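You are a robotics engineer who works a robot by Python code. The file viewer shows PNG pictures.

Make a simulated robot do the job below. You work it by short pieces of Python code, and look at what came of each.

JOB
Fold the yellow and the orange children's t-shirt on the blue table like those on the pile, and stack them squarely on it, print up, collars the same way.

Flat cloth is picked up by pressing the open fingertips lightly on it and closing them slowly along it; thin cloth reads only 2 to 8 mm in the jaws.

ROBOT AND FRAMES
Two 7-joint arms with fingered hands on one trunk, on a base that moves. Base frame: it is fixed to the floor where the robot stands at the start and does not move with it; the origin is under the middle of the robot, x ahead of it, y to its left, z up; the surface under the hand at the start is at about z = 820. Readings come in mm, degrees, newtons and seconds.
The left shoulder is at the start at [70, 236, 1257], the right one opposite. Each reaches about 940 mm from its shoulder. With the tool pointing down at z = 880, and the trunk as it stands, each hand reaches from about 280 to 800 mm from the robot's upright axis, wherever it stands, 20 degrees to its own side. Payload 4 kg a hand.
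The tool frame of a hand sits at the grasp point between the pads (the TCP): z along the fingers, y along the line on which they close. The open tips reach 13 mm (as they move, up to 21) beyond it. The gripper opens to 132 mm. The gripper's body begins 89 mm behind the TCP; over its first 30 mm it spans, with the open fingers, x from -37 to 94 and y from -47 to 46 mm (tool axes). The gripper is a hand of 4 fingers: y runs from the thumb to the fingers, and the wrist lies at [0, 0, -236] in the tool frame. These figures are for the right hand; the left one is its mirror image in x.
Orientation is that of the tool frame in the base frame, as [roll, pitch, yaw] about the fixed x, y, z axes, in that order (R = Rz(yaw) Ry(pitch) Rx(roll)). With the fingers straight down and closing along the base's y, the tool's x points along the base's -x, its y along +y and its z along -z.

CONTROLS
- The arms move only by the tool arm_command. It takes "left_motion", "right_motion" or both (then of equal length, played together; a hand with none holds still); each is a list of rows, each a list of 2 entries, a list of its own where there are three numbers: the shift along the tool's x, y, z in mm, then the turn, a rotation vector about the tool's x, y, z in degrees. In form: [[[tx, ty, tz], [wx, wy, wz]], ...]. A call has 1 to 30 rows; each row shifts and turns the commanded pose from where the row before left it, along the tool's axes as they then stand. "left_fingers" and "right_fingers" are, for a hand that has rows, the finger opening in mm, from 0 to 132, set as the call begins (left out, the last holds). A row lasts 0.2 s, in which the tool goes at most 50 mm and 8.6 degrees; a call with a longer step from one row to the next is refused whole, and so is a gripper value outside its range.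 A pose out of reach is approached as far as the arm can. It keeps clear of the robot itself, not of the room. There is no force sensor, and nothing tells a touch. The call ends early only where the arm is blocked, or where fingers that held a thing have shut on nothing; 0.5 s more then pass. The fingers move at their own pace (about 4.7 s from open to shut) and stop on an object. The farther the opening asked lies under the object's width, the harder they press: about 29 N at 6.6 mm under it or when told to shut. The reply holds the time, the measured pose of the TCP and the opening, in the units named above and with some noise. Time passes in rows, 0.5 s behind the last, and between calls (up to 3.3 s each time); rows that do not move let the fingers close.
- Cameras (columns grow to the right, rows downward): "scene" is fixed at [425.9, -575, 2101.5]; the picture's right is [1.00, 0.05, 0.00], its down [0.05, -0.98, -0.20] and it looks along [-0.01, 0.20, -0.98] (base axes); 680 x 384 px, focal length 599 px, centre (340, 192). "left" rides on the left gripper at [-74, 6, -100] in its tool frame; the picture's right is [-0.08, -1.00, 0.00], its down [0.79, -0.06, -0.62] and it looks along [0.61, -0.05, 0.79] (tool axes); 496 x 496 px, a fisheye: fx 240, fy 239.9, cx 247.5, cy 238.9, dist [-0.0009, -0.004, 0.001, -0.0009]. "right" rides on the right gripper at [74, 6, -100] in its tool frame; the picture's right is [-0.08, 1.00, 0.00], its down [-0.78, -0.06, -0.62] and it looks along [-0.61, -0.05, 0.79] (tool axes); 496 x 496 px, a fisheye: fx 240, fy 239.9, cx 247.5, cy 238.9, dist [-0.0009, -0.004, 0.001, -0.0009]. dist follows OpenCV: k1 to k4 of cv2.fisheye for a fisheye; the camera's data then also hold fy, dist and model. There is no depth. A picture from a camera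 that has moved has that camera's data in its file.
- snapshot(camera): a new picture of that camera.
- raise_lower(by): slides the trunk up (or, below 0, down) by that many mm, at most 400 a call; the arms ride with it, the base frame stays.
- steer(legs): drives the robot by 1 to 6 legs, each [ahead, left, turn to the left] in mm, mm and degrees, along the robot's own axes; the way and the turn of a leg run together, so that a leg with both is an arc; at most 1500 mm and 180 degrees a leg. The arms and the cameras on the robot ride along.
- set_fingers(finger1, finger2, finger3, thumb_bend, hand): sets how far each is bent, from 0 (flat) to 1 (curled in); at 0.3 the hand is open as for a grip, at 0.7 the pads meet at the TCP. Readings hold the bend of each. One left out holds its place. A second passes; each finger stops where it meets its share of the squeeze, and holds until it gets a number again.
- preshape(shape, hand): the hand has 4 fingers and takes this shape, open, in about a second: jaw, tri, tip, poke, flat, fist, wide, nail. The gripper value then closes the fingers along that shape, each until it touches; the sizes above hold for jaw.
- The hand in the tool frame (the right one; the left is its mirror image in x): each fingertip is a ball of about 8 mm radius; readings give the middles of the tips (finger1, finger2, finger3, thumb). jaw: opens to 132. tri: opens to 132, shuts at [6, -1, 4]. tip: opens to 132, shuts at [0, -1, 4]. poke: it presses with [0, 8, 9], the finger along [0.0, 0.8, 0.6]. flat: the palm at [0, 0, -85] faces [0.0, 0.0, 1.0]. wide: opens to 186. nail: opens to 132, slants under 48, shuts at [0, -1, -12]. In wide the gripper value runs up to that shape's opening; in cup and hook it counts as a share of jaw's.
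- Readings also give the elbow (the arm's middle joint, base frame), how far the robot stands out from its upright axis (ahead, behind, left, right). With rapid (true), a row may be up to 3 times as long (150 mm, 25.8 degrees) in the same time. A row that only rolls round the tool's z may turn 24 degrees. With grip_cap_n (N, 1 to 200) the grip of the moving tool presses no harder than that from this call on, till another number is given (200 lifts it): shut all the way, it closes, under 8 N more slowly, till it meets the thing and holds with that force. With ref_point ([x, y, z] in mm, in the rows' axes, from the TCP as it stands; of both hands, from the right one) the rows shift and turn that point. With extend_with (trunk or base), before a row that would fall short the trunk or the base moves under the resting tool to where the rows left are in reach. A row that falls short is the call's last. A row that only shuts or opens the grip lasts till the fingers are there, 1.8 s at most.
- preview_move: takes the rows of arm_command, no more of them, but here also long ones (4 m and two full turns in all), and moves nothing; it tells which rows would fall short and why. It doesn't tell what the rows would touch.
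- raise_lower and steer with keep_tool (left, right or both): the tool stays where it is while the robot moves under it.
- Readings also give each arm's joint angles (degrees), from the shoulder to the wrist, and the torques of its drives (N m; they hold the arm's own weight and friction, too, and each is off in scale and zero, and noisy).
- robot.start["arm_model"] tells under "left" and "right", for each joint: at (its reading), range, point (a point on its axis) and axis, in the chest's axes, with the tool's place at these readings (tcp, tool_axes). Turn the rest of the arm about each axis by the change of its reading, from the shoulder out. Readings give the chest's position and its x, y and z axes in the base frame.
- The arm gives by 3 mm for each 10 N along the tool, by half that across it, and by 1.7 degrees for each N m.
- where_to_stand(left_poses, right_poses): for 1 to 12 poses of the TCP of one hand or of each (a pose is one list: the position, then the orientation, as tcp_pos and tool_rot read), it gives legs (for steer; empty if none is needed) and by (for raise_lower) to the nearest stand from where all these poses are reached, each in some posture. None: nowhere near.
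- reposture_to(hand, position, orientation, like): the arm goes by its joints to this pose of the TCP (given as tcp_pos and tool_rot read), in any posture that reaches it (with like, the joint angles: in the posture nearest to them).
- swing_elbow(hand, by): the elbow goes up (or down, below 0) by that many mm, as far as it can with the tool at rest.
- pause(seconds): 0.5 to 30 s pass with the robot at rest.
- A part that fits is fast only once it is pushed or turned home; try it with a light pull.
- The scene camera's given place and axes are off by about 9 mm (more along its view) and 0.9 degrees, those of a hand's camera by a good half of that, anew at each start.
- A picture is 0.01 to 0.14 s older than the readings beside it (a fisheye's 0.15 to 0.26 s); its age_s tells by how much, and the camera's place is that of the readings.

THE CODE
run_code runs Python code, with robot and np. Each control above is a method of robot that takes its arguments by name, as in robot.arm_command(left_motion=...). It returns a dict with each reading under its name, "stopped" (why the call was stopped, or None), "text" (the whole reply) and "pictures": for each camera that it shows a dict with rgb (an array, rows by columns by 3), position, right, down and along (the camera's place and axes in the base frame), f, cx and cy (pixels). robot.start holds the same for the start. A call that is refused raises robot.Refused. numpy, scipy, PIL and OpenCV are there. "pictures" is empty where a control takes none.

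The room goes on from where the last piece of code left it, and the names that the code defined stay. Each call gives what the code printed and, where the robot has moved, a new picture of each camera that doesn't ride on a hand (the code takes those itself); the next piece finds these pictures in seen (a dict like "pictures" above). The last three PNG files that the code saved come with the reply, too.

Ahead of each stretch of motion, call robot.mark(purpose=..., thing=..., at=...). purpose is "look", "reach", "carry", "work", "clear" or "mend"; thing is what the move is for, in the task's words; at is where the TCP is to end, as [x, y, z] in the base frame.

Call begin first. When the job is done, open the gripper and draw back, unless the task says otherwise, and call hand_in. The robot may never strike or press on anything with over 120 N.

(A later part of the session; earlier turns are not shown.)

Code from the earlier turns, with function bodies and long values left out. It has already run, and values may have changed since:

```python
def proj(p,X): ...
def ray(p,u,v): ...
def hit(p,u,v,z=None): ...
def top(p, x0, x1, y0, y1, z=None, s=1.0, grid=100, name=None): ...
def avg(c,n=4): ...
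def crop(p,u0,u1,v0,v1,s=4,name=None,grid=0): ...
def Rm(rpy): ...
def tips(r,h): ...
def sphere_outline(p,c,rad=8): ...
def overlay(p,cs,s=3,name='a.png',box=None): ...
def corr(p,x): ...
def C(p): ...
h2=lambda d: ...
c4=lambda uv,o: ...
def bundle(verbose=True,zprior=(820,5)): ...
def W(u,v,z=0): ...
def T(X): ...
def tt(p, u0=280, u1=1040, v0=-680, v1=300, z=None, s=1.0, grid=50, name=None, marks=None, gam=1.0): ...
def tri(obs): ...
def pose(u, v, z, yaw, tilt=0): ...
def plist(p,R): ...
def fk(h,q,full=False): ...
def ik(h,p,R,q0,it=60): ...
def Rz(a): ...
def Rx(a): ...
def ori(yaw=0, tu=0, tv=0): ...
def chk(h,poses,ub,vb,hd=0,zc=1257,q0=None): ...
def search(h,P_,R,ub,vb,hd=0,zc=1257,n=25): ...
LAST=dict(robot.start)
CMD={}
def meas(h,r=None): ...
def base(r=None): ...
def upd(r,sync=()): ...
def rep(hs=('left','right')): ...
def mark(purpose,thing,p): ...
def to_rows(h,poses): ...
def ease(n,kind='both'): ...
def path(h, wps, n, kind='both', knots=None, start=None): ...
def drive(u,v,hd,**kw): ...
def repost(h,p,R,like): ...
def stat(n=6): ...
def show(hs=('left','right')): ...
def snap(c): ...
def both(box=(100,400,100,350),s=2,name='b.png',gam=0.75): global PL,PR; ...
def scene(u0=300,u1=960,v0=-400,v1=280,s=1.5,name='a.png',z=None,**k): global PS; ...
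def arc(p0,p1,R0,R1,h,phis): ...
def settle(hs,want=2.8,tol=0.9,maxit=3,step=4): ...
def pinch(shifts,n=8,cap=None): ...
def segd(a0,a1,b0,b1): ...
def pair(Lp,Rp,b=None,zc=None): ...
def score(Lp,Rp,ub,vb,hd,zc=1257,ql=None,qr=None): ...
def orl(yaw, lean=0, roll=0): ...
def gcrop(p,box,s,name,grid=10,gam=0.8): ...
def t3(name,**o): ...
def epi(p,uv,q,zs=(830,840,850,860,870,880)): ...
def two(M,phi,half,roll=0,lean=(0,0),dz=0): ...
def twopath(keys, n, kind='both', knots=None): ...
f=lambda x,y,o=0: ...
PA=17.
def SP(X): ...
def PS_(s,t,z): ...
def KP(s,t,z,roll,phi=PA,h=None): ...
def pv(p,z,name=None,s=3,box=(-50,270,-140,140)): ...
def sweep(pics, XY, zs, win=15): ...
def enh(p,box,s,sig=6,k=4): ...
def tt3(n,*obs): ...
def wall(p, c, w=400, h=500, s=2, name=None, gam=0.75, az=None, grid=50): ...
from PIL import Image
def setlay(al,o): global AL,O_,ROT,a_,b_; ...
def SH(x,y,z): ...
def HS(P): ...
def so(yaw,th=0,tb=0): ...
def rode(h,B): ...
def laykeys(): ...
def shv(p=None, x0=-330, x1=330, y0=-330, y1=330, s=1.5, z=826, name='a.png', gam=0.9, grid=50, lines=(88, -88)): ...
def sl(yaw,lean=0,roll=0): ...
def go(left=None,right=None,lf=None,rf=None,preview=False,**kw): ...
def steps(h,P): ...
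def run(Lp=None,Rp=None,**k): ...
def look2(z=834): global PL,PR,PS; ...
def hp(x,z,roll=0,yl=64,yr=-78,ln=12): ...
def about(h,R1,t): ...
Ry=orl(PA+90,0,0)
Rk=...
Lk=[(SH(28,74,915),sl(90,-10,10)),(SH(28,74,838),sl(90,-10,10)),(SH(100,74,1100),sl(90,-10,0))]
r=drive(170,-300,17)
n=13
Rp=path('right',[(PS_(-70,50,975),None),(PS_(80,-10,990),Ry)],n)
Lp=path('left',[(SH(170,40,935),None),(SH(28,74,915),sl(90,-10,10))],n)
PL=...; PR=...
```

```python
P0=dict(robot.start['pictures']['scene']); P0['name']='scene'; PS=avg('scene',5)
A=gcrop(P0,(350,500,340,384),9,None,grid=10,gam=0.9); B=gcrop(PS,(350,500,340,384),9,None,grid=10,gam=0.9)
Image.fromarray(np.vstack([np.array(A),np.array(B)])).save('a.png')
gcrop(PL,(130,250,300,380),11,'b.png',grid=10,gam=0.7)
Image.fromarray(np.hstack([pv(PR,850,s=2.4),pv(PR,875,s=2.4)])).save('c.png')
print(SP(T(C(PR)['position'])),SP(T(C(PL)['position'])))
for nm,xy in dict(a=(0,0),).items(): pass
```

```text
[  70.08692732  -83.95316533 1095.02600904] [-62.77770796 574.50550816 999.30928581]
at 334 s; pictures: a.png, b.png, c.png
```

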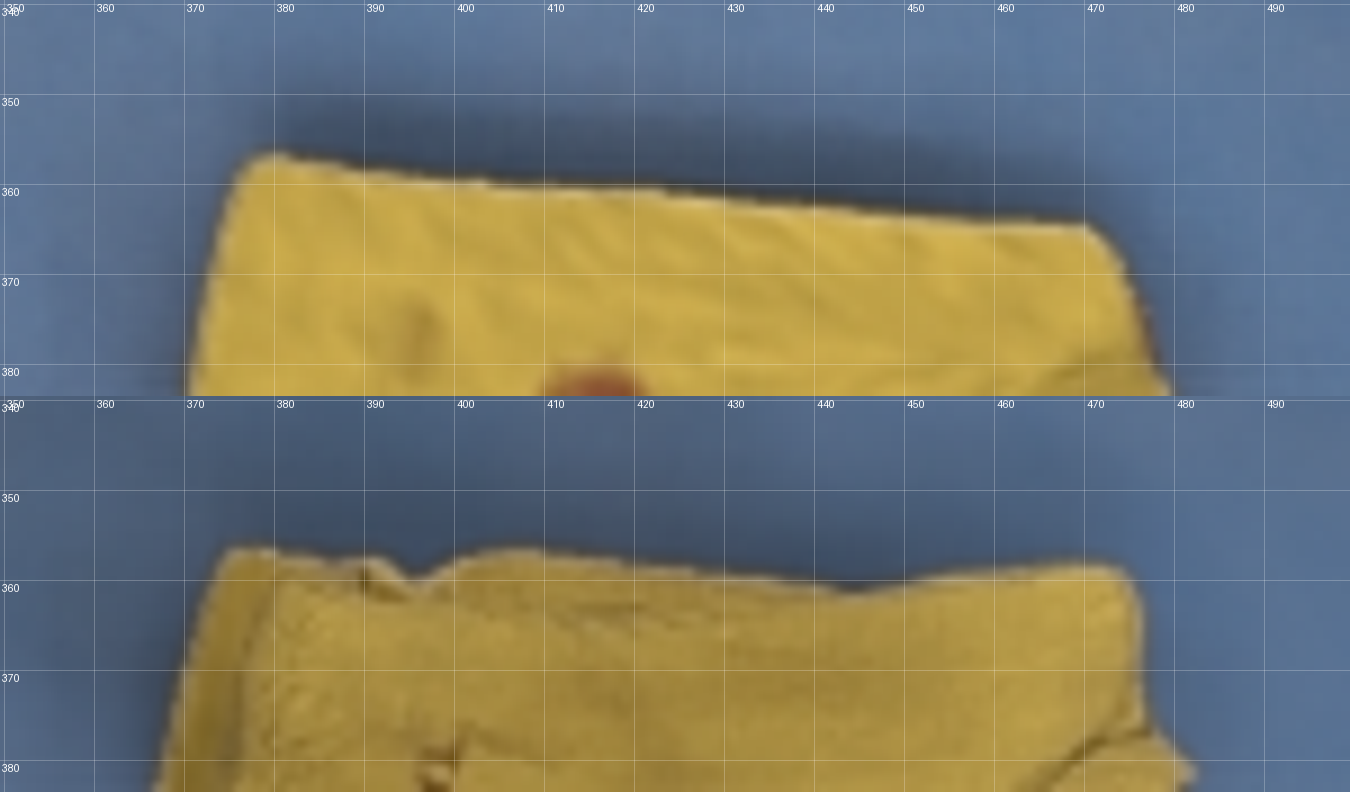

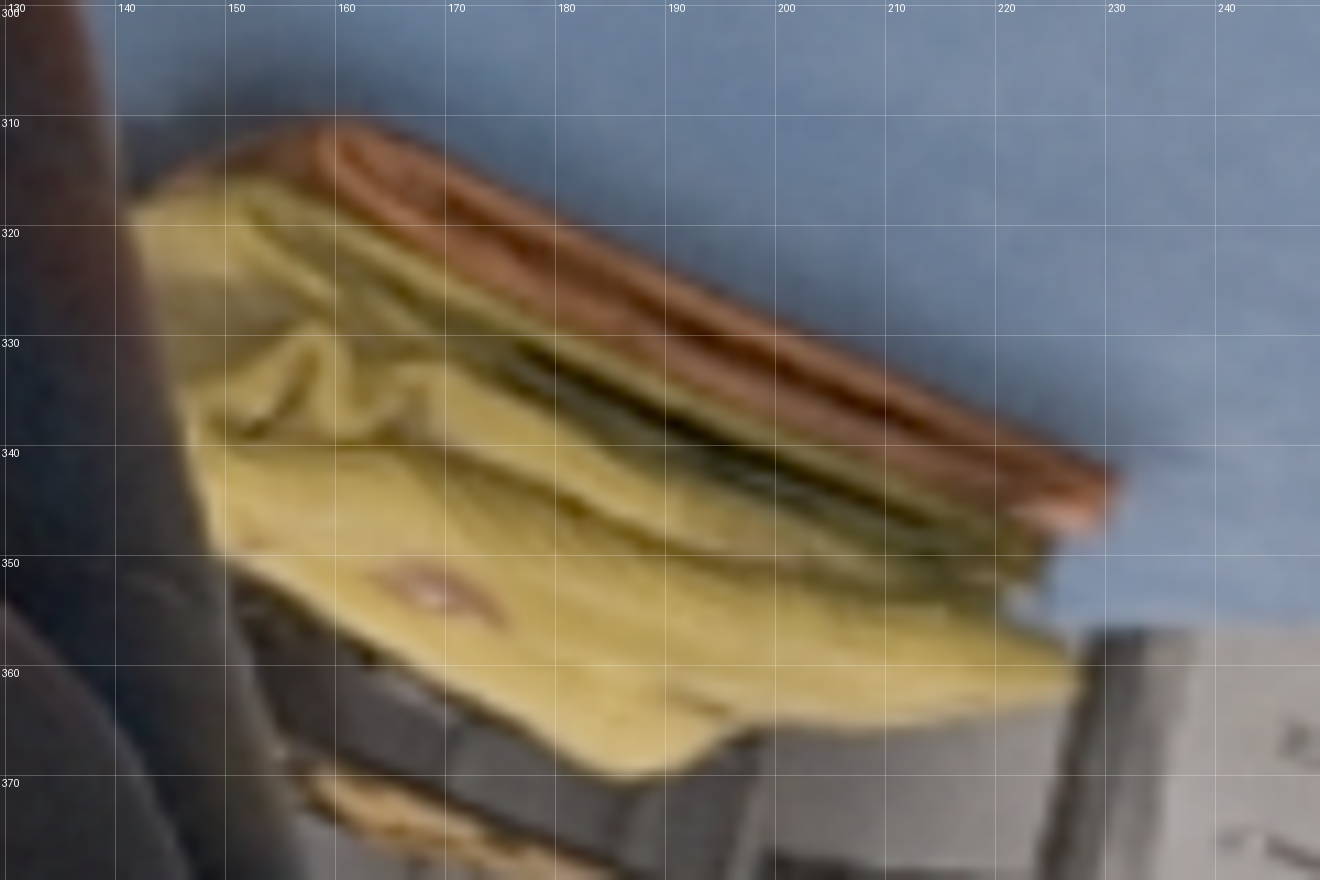

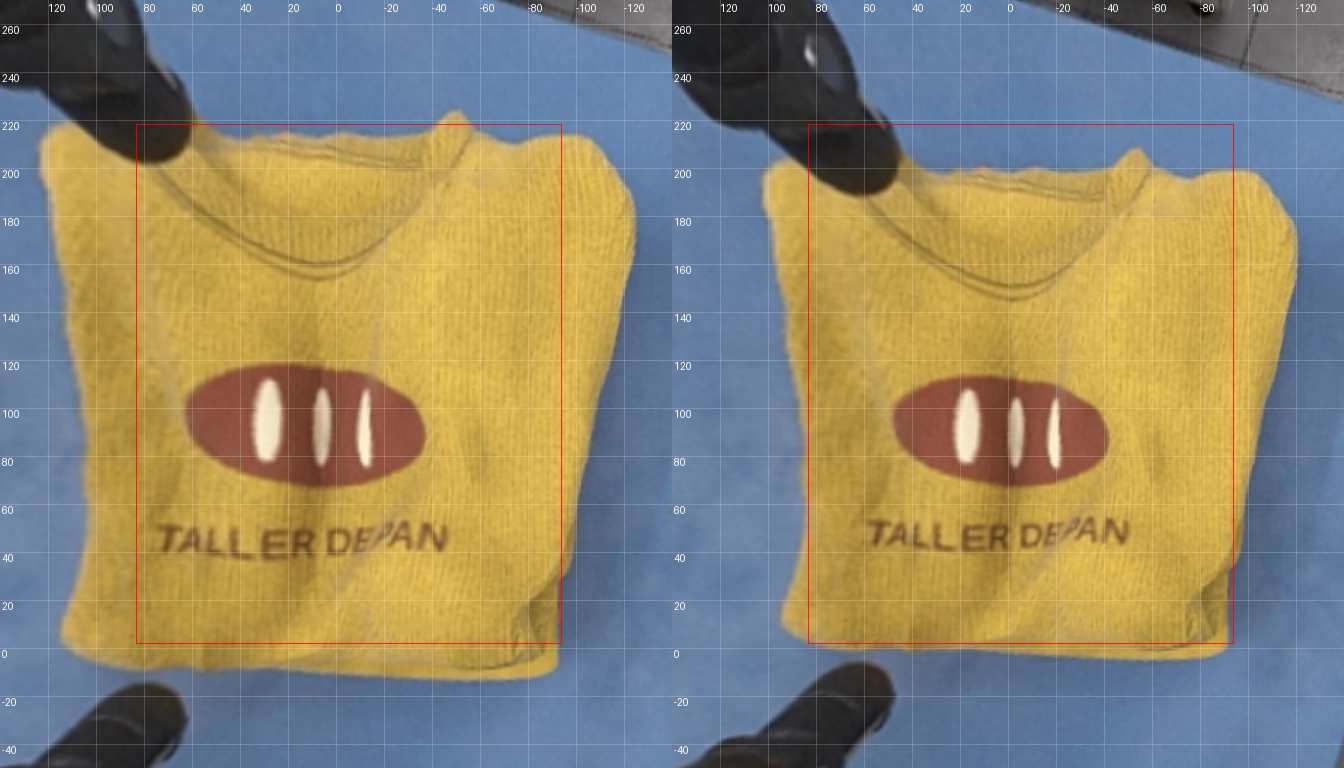

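```python
upd(robot.preshape(shape='jaw',hand='right'))
mark('work','yellow t-shirt',PS_(97,48,884))
PL0=PL
Rp=path('right',[(PS_(97,46,935),None),(PS_(97,48,884),None)],9)
if run(None,Rp):
    PL=avg('left',3); PR=avg('right',2)
    gcrop(PL,(130,250,300,380),9,'b.png',grid=10,gam=0.7); Image.fromarray(PR['rgb']).resize((900,900),Image.LANCZOS).save('a.png')
```

```text
right z 884.0 err [-0.3  1.2  2.6] w 132.0 tq [18.0, -1.15, 6.14, -2.11, 0.24, -0.03, -0.14] tips [[73.7, 4.5], [73.4, 5.0], [74.6, 5.7], [-76.2, 4.1]]
at 337 s; pictures: scene, b.png, a.png
```

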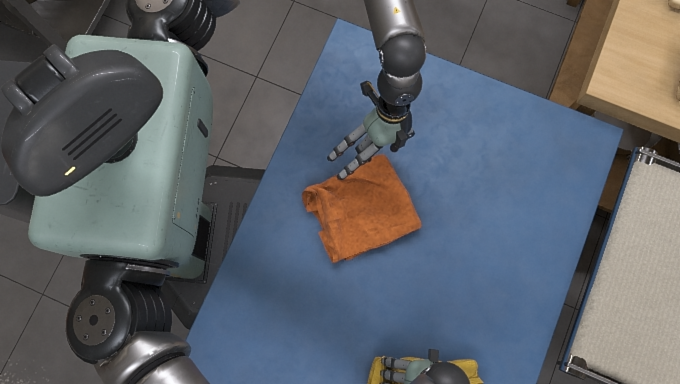

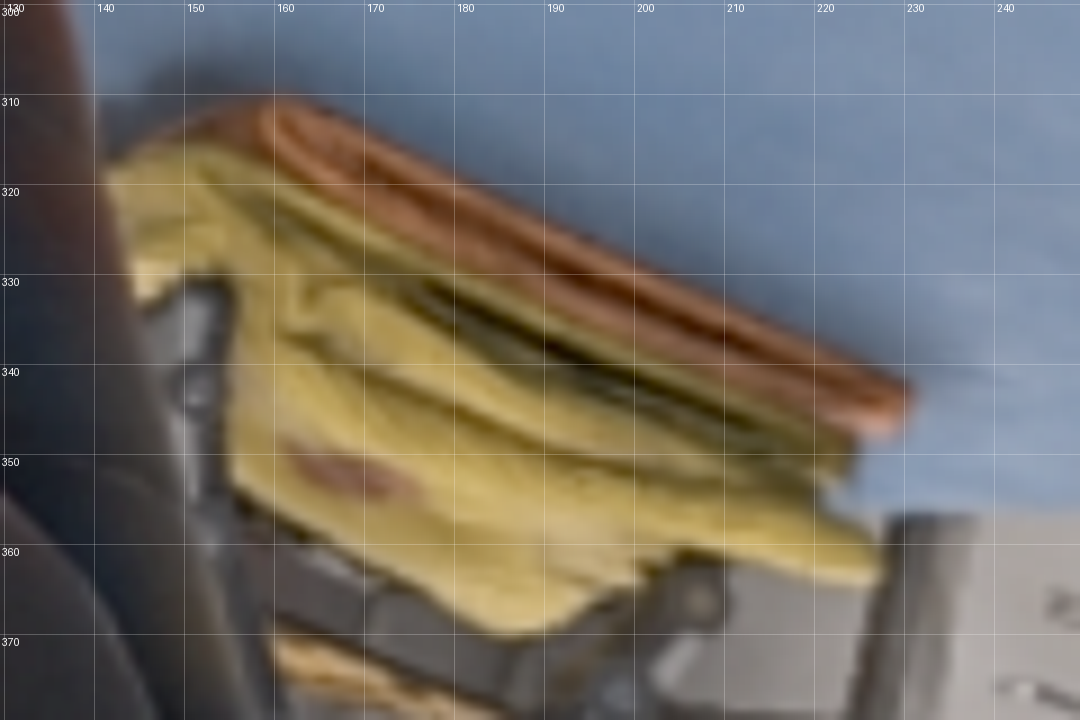

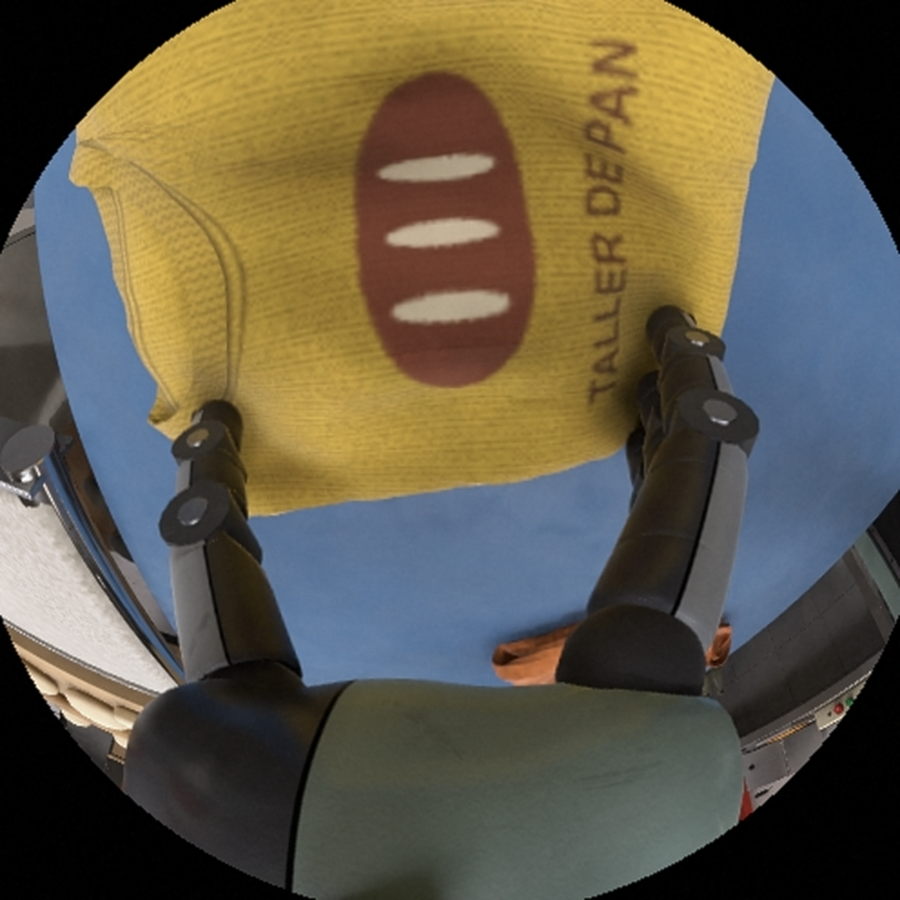

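```python
mark('work','yellow t-shirt',PS_(97,-55,884))
Rp=path('right',[(PS_(97,44,915),None),(PS_(97,-5,935),None),(PS_(97,-52,915),None),(PS_(97,-55,884),None)],11)
if run(None,Rp):
    PL=avg('left',3); PR=avg('right',2)
    A=gcrop(PL0,(130,250,300,380),7,None,grid=10,gam=0.7); B=gcrop(PL,(130,250,300,380),7,None,grid=10,gam=0.7)
    Image.fromarray(np.hstack([np.array(A),np.array(B)])).save('b.png'); Image.fromarray(PR['rgb']).resize((900,900),Image.LANCZOS).save('a.png')
```

```text
right z 884.0 err [-0.2  0.9  2.2] w 132.0 tq [17.66, -2.92, 6.44, -2.4, 0.15, -0.02, -0.1] tips [[73.7, 4.5], [75.1, 4.5], [73.6, 5.4], [-75.6, 3.3]]
at 339 s; pictures: scene, b.png, a.png
```

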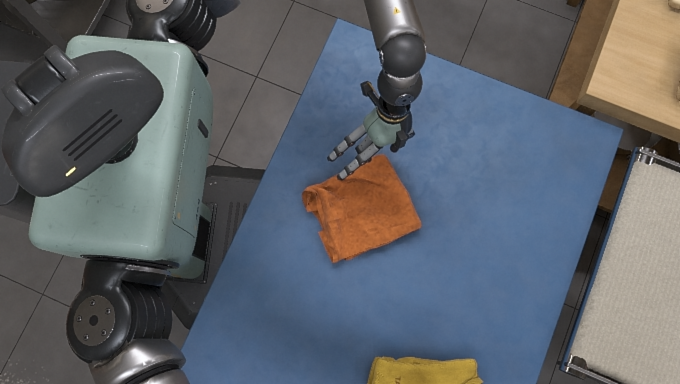

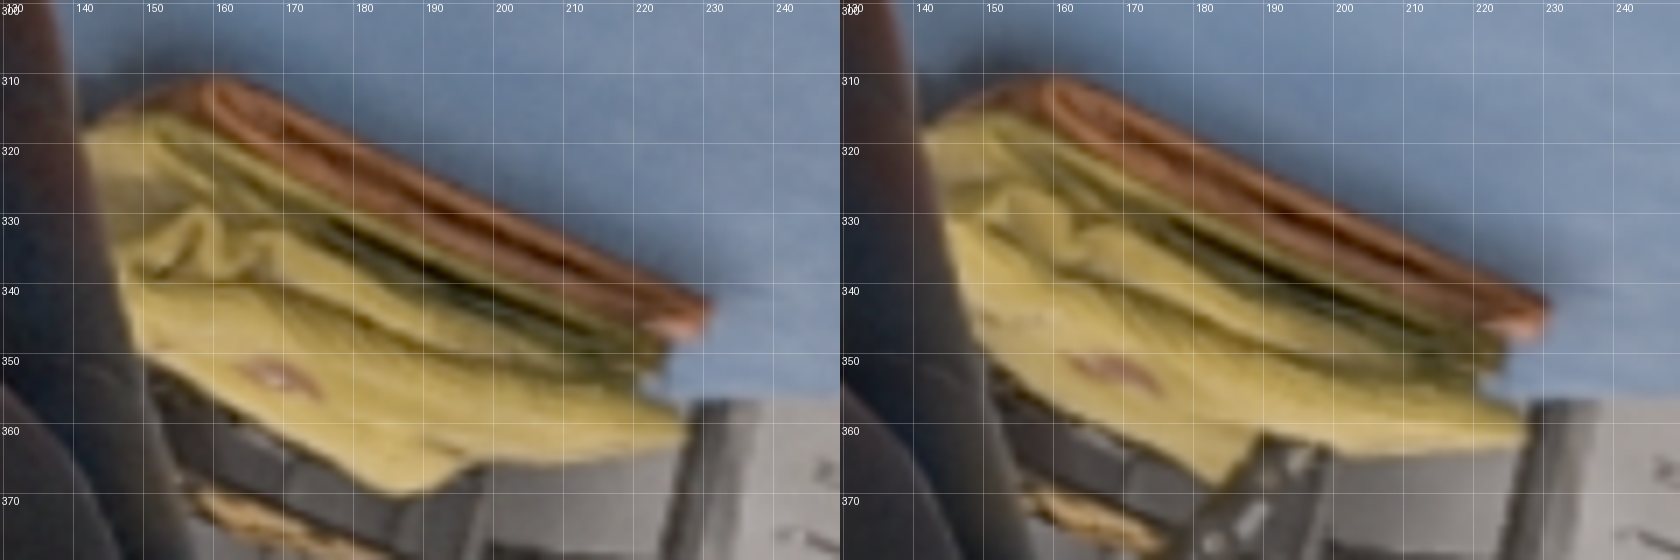

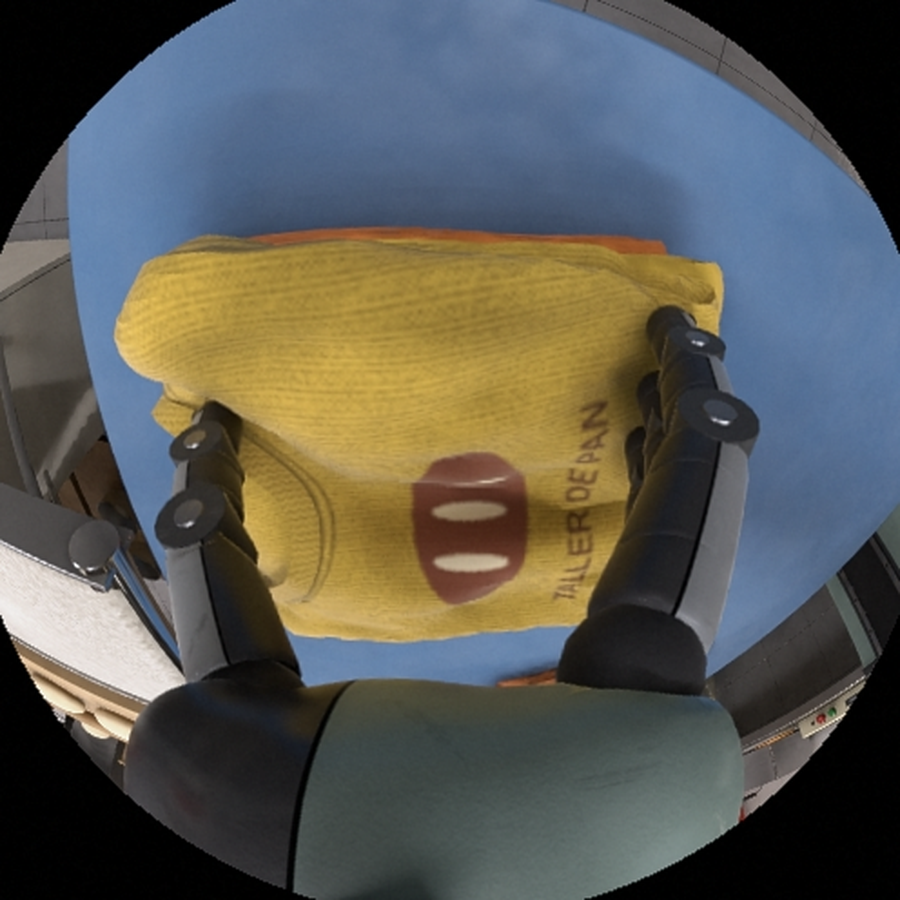

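```python
mark('work','yellow t-shirt',PS_(205,-62,886))
Rp=path('right',[(PS_(99,-56,918),None),(PS_(150,-60,940),None),(PS_(200,-62,920),None),(PS_(203,-62,887),None)],11)
if run(None,Rp):
    mark('reach','orange t-shirt fold edge',SH(28,-76,838))
    Rp=path('right',[(PS_(200,-62,925),None),(PS_(100,-10,990),None)],7)
    run(None,Rp)
    PL=avg('left',3); PR=avg('right',3)
    A=gcrop(PL0,(130,250,300,380),7,None,grid=10,gam=0.7); B=gcrop(PL,(130,250,300,380),7,None,grid=10,gam=0.7)
    Image.fromarray(np.hstack([np.array(A),np.array(B)])).save('b.png'); pv(PR,885,'a.png')
```

```text
right z 887.0 err [0.1 0.9 1.7] w 132.0 tq [23.13, -0.31, 4.77, -4.29, 0.17, -0.05, -0.16] tips [[73.7, 4.5], [74.1, 4.7], [73.6, 5.4], [-75.6, 3.3]]
right z 990.0 err [-0.   0.2  0.6] w 131.8 tq [18.86, -3.84, 7.7, -3.24, -0.01, 0.02, -0.11] tips [[73.7, 4.5], [74.1, 4.7], [73.6, 5.4], [-75.6, 3.3]]
at 344 s; pictures: scene, b.png, a.png
```

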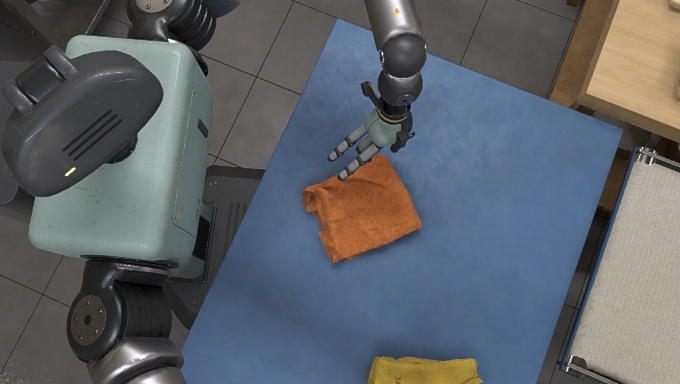

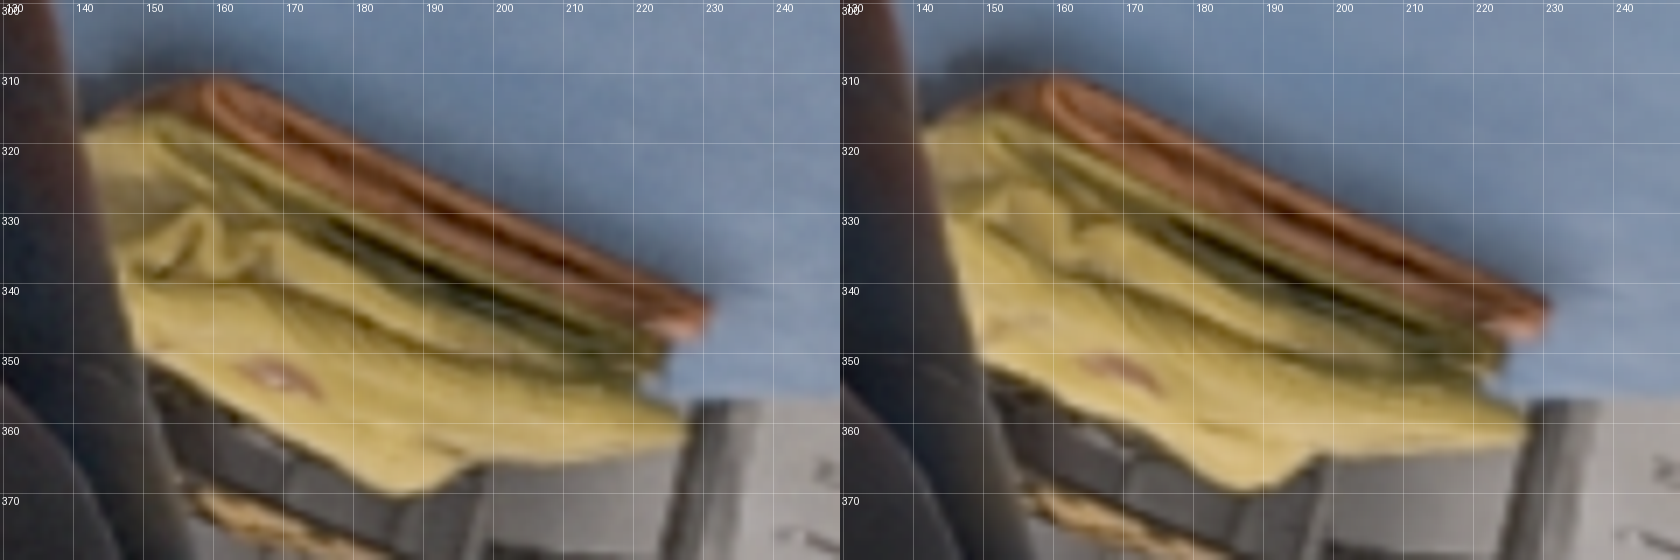

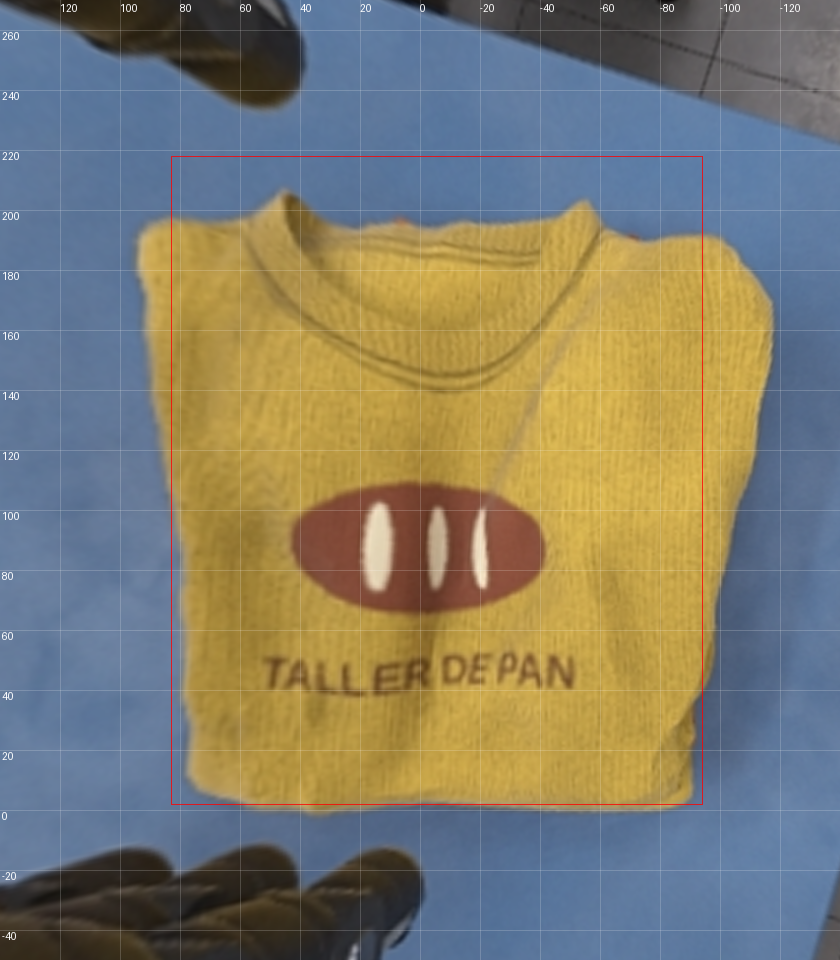

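```python
upd(robot.preshape(shape='tip',hand='right'))
Rp=path('right',[(SH(28,-76,915),sl(90,10,10))],12)
if run(None,Rp,rf=44):
    PL=avg('left',3); PR=avg('right',3); PS=avg('scene',2)
    A=shv(PL,x0=-40,x1=110,y0=-20,y1=130,s=5,z=838,name=None,grid=10,gam=1)
    B=shv(PR,x0=-40,x1=110,y0=-130,y1=20,s=5,z=838,name=None,grid=10,gam=1)
    Image.fromarray(np.hstack([np.array(A),np.array(B)])).save('a.png'); both((20,490,20,420),2,'b.png',gam=1)
```

```text
right z 915.0 err [0.1 0.4 0. ] w 44.5 tq [23.62, 1.92, 7.22, -2.86, -0.03, 0.31, -0.1] tips [[103.1, -12.1], [29.9, 4.5], [100.0, -10.2], [-32.3, 2.6]]
at 349 s; pictures: scene, a.png, b.png
```

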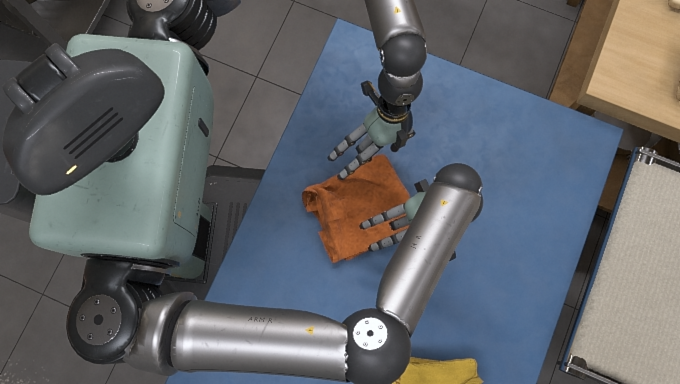

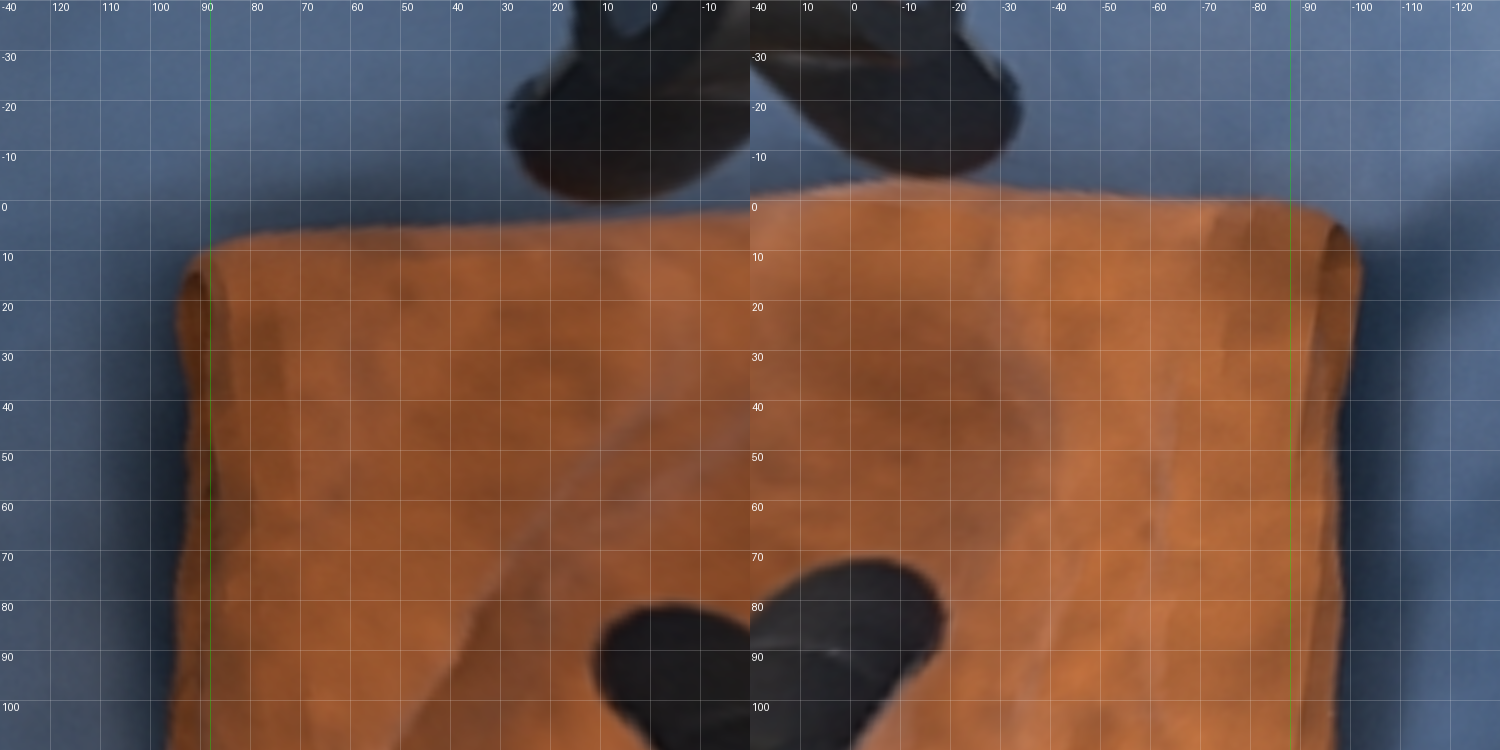

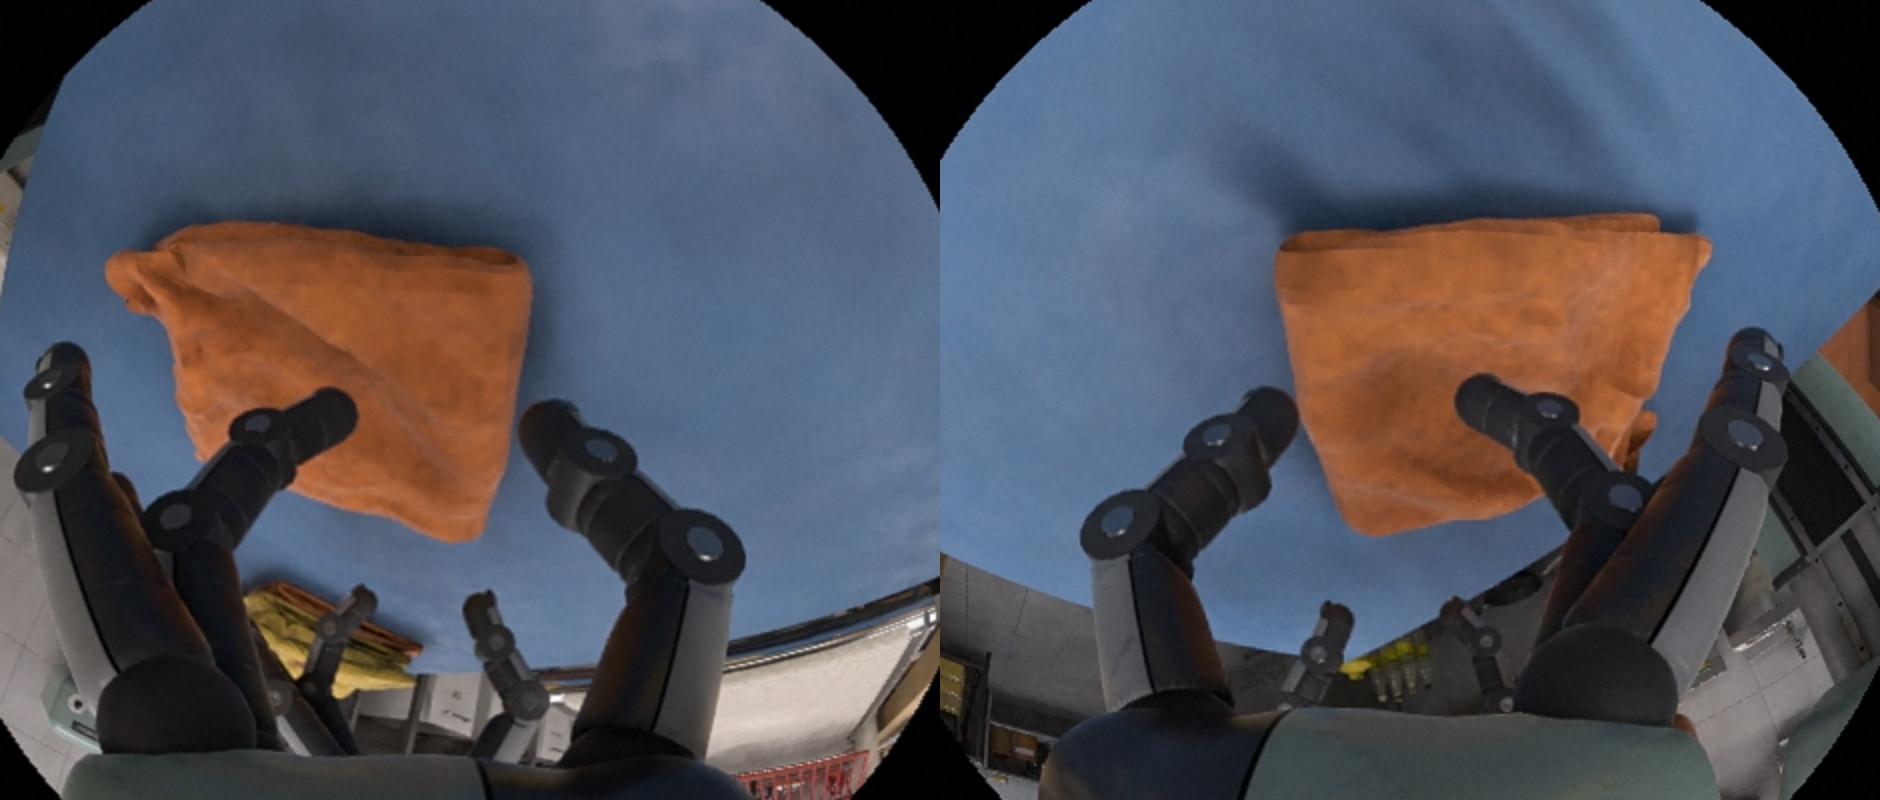

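```python
RL=sl(90,-10,14); RR=sl(90,10,14)
pL=SH(-4.5,69,827)-RL@np.array([0,-31,3.8]); pR=SH(-11,-73,831)-RR@np.array([0,-32,3])
print(HS(pL).round(1),HS(pL+RL@[0,30,5]).round(1),HS(pR).round(1),HS(pR+RR@[0,30,5]).round(1))
Lp=path('left',[(pL+[0,0,35],RL),(pL,RL)],8,'out'); Rp=path('right',[(pR+[0,0,35],RR),(pR,RR)],8,'out')
if run(Lp,Rp):
    settle(['left','right'],want=2.8)
    both((110,390,110,310),3,'a.png',gam=1)
```

```text
[ 24.7  70.3 838.1] [ 55.   70.1 840.5] [ 19.3 -74.2 841.6] [ 49.6 -74.  844. ]
left z 838.1 err [1.  2.1 1.7] w 44.4 tq [16.16, -2.85, 9.18, 2.59, 0.39, 0.28, -0.17] tips [[101.9, -11.5], [29.8, 4.8], [102.8, -12.6], [-30.2, 2.6]]
right z 841.6 err [1.1 1.3 2.8] w 44.1 tq [19.71, 0.85, 5.1, -1.75, -0.02, 0.08, -0.03] tips [[103.1, -12.1], [29.9, 4.5], [100.0, -10.2], [-29.7, 2.8]]
left z 836.7 err [1.2 2.2 2.9] w 44.2 tq [14.28, -1.92, 8.75, 2.61, 0.22, 0.19, -0.08] tips [[101.9, -11.5], [29.8, 4.8], [102.8, -12.6], [-30.2, 2.6]]
right z 841.6 err [0.8 1.  2.9] w 44.4 tq [20.01, 0.08, 4.99, -2.64, 0.07, 0.04, -0.12] tips [[103.1, -12.1], [29.9, 4.5], [100.0, -10.2], [-29.7, 2.8]]
at 352 s; pictures: scene, a.png
```

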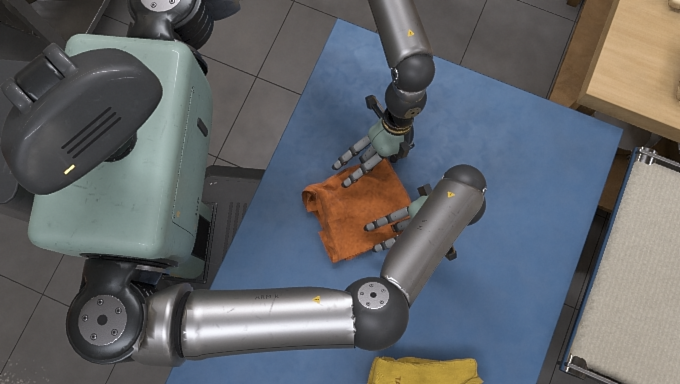

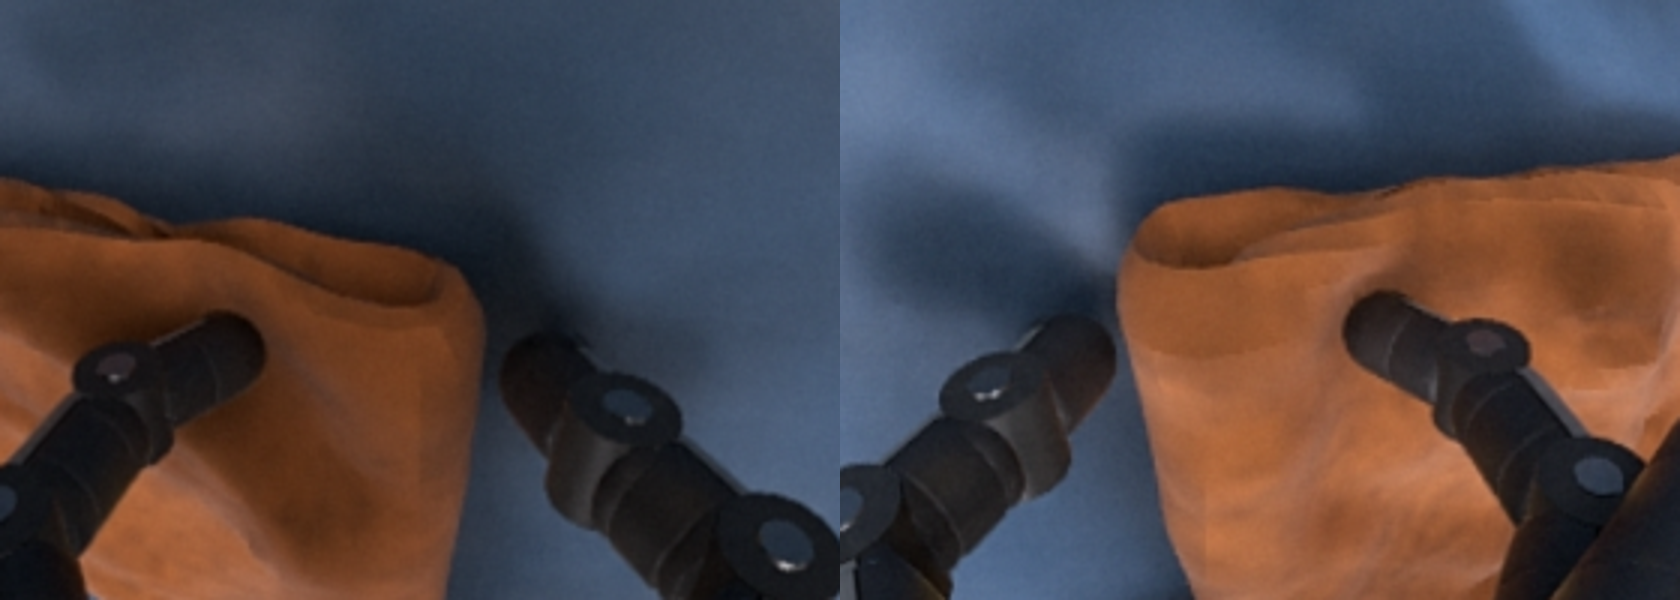

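```python
mark('carry','orange t-shirt',PS_(25,-6,925))
pinch({'left':18*a_+[0,0,1],'right':18*a_+[0,0,1]},9)
both((110,390,110,310),3,'a.png',gam=1)
print(HS(CMD['left'][0]).round(0),HS(CMD['right'][0]).round(0))
Lp=path('left',[(SH(62,70,905),sl(90,-9,9))],5,'in'); Rp=path('right',[(SH(57,-74,908),sl(90,9,9))],5,'in')
if run(Lp,Rp): both((60,440,60,380),2,'b.png',gam=1)
```

```text
left z 837.7 err [0.7 0.6 0.9] w 2.4 tq [16.26, -0.59, 9.58, 2.08, -0.11, 0.58, -0.26] tips [[101.9, -11.5], [12.7, 6.9], [102.8, -12.6], [-14.3, 5.0]]
right z 842.6 err [-0.8  0.4  0.8] w 3.4 tq [22.34, 0.72, 5.76, -2.74, -0.2, 0.08, -0.1] tips [[103.1, -12.1], [13.2, 6.7], [100.0, -9.2], [-14.5, 5.1]]
[ 43.  70. 838.] [ 37. -74. 843.]
left z 905.0 err [ 0.4 -0.6 -0.6] w 3.8 tq [16.97, -2.27, 10.69, 0.98, 0.09, 0.29, -0.2] tips [[78.4, 4.1], [9.9, 5.4], [78.4, 3.3], [-10.9, 3.3]]
right z 908.0 err [-0.4  0.3  0.3] w 3.3 tq [22.02, 1.14, 7.59, -2.47, 0.09, 0.17, -0.11] tips [[76.8, 3.9], [9.8, 5.8], [78.8, 4.0], [-11.1, 2.9]]
at 357 s; pictures: scene, a.png, b.png
```

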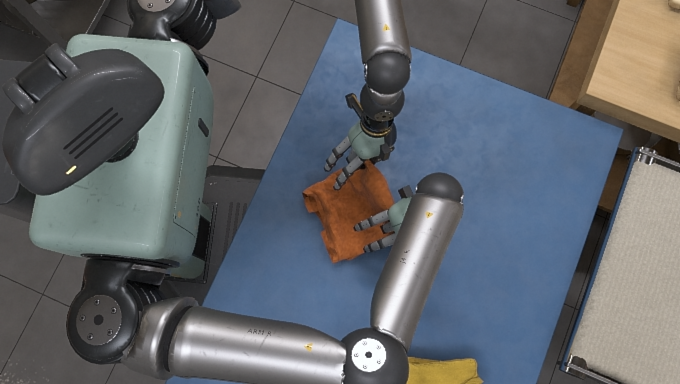

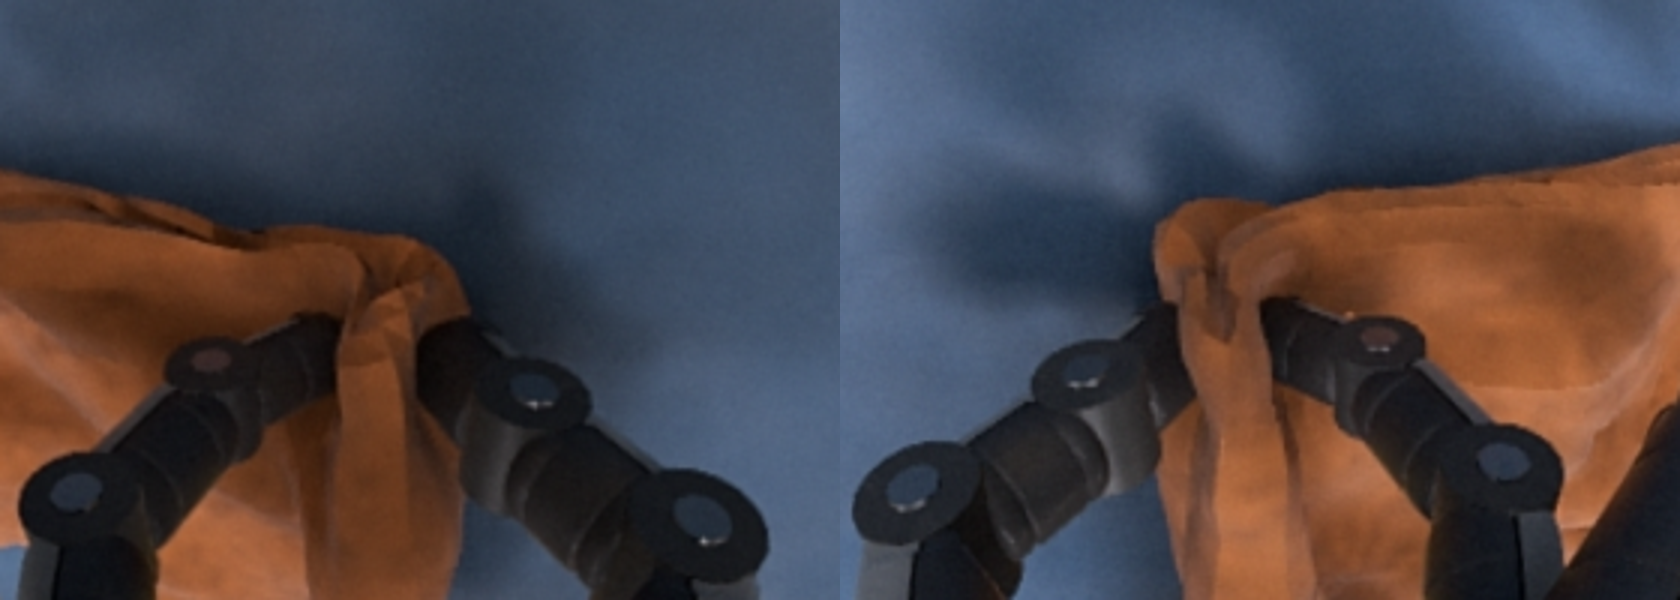

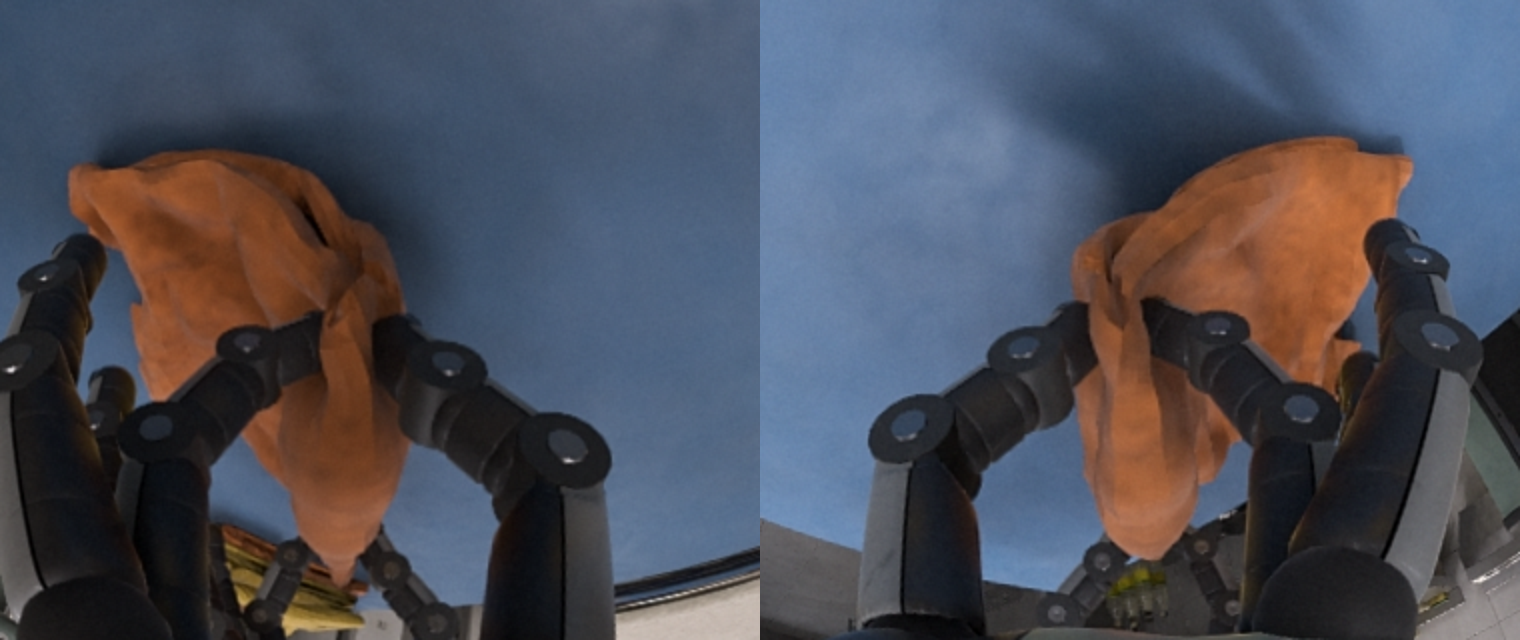

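```python
pl,pr=CMD['left'][0],CMD['right'][0]; M0=(pl+pr)/2; d=pl-pr; phi0=np.degrees(np.arctan2(d[1],d[0]))-90; H=np.linalg.norm(d[:2])/2
print(M0,phi0,H)
# hand yaw is 2 deg off the line between the hands; blend it out on the way
def twoP(keys,n,kind='both',knots=None):
    Lp,Rp=twopath(keys,n,kind,knots); return Lp,Rp
M1=SH(105,-2,985); M2=SH(125,-10,1065); M3=np.array([575,-200,1135.])
keys=[[*M0,phi0,H,9,-9,9,1.5],[*M1,48,H,4,-8,8,1.5],[*M2,45,H,-3,-8,8,1.5],[*M3,30,H,-10,-8,8,1.5]]
Lp,Rp=twopath(keys,13)
print(steps('left',Lp),steps('right',Rp)); pair(Lp[4::4],Rp[4::4])
if run(Lp,Rp):
    PS=avg('scene',1); PL=snap('left'); PR=snap('right')
    gcrop(PS,(280,480,140,360),5,'a.png',grid=20,gam=0.9); both((60,440,20,380),2,'b.png',gam=0.9)
```

```text
[ 565.64827349 -112.34980772  906.5       ] 49.9886378564741 72.04338970370563
(np.float64(28.4), np.float64(3.9)) (np.float64(29.0), np.float64(4.1))
L ([112, 37, -107, 137, -66, 7, 41], 0, 0, 7) R ([113, 19, -111, 110, -65, 23, -29], 0, 0, 19) gap 145
L ([131, 30, -102, 139, -66, 20, 48], 0, 0, 5) R ([125, 31, -105, 124, -66, 25, -18], 0, 0, 18) gap 144
L ([135, 25, -102, 128, -67, 24, 30], 0, 0, 16) R ([132, 38, -105, 126, -69, 26, -10], 0, 0, 15) gap 144
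left z 1133.5 err [-0.   0.7 -0.4] w 3.8 tq [14.09, 0.4, 9.0, -3.59, -0.19, -0.16, -0.42] tips [[78.4, 4.1], [9.9, 5.4], [78.2, 4.1], [-10.9, 3.3]]
right z 1136.5 err [-1.   1.3  0.3] w 3.3 tq [15.22, -1.24, 6.69, -5.75, 0.29, -0.29, -0.01] tips [[76.8, 3.9], [9.8, 5.8], [78.8, 4.0], [-11.1, 2.9]]
at 362 s; pictures: scene, a.png, b.png
```

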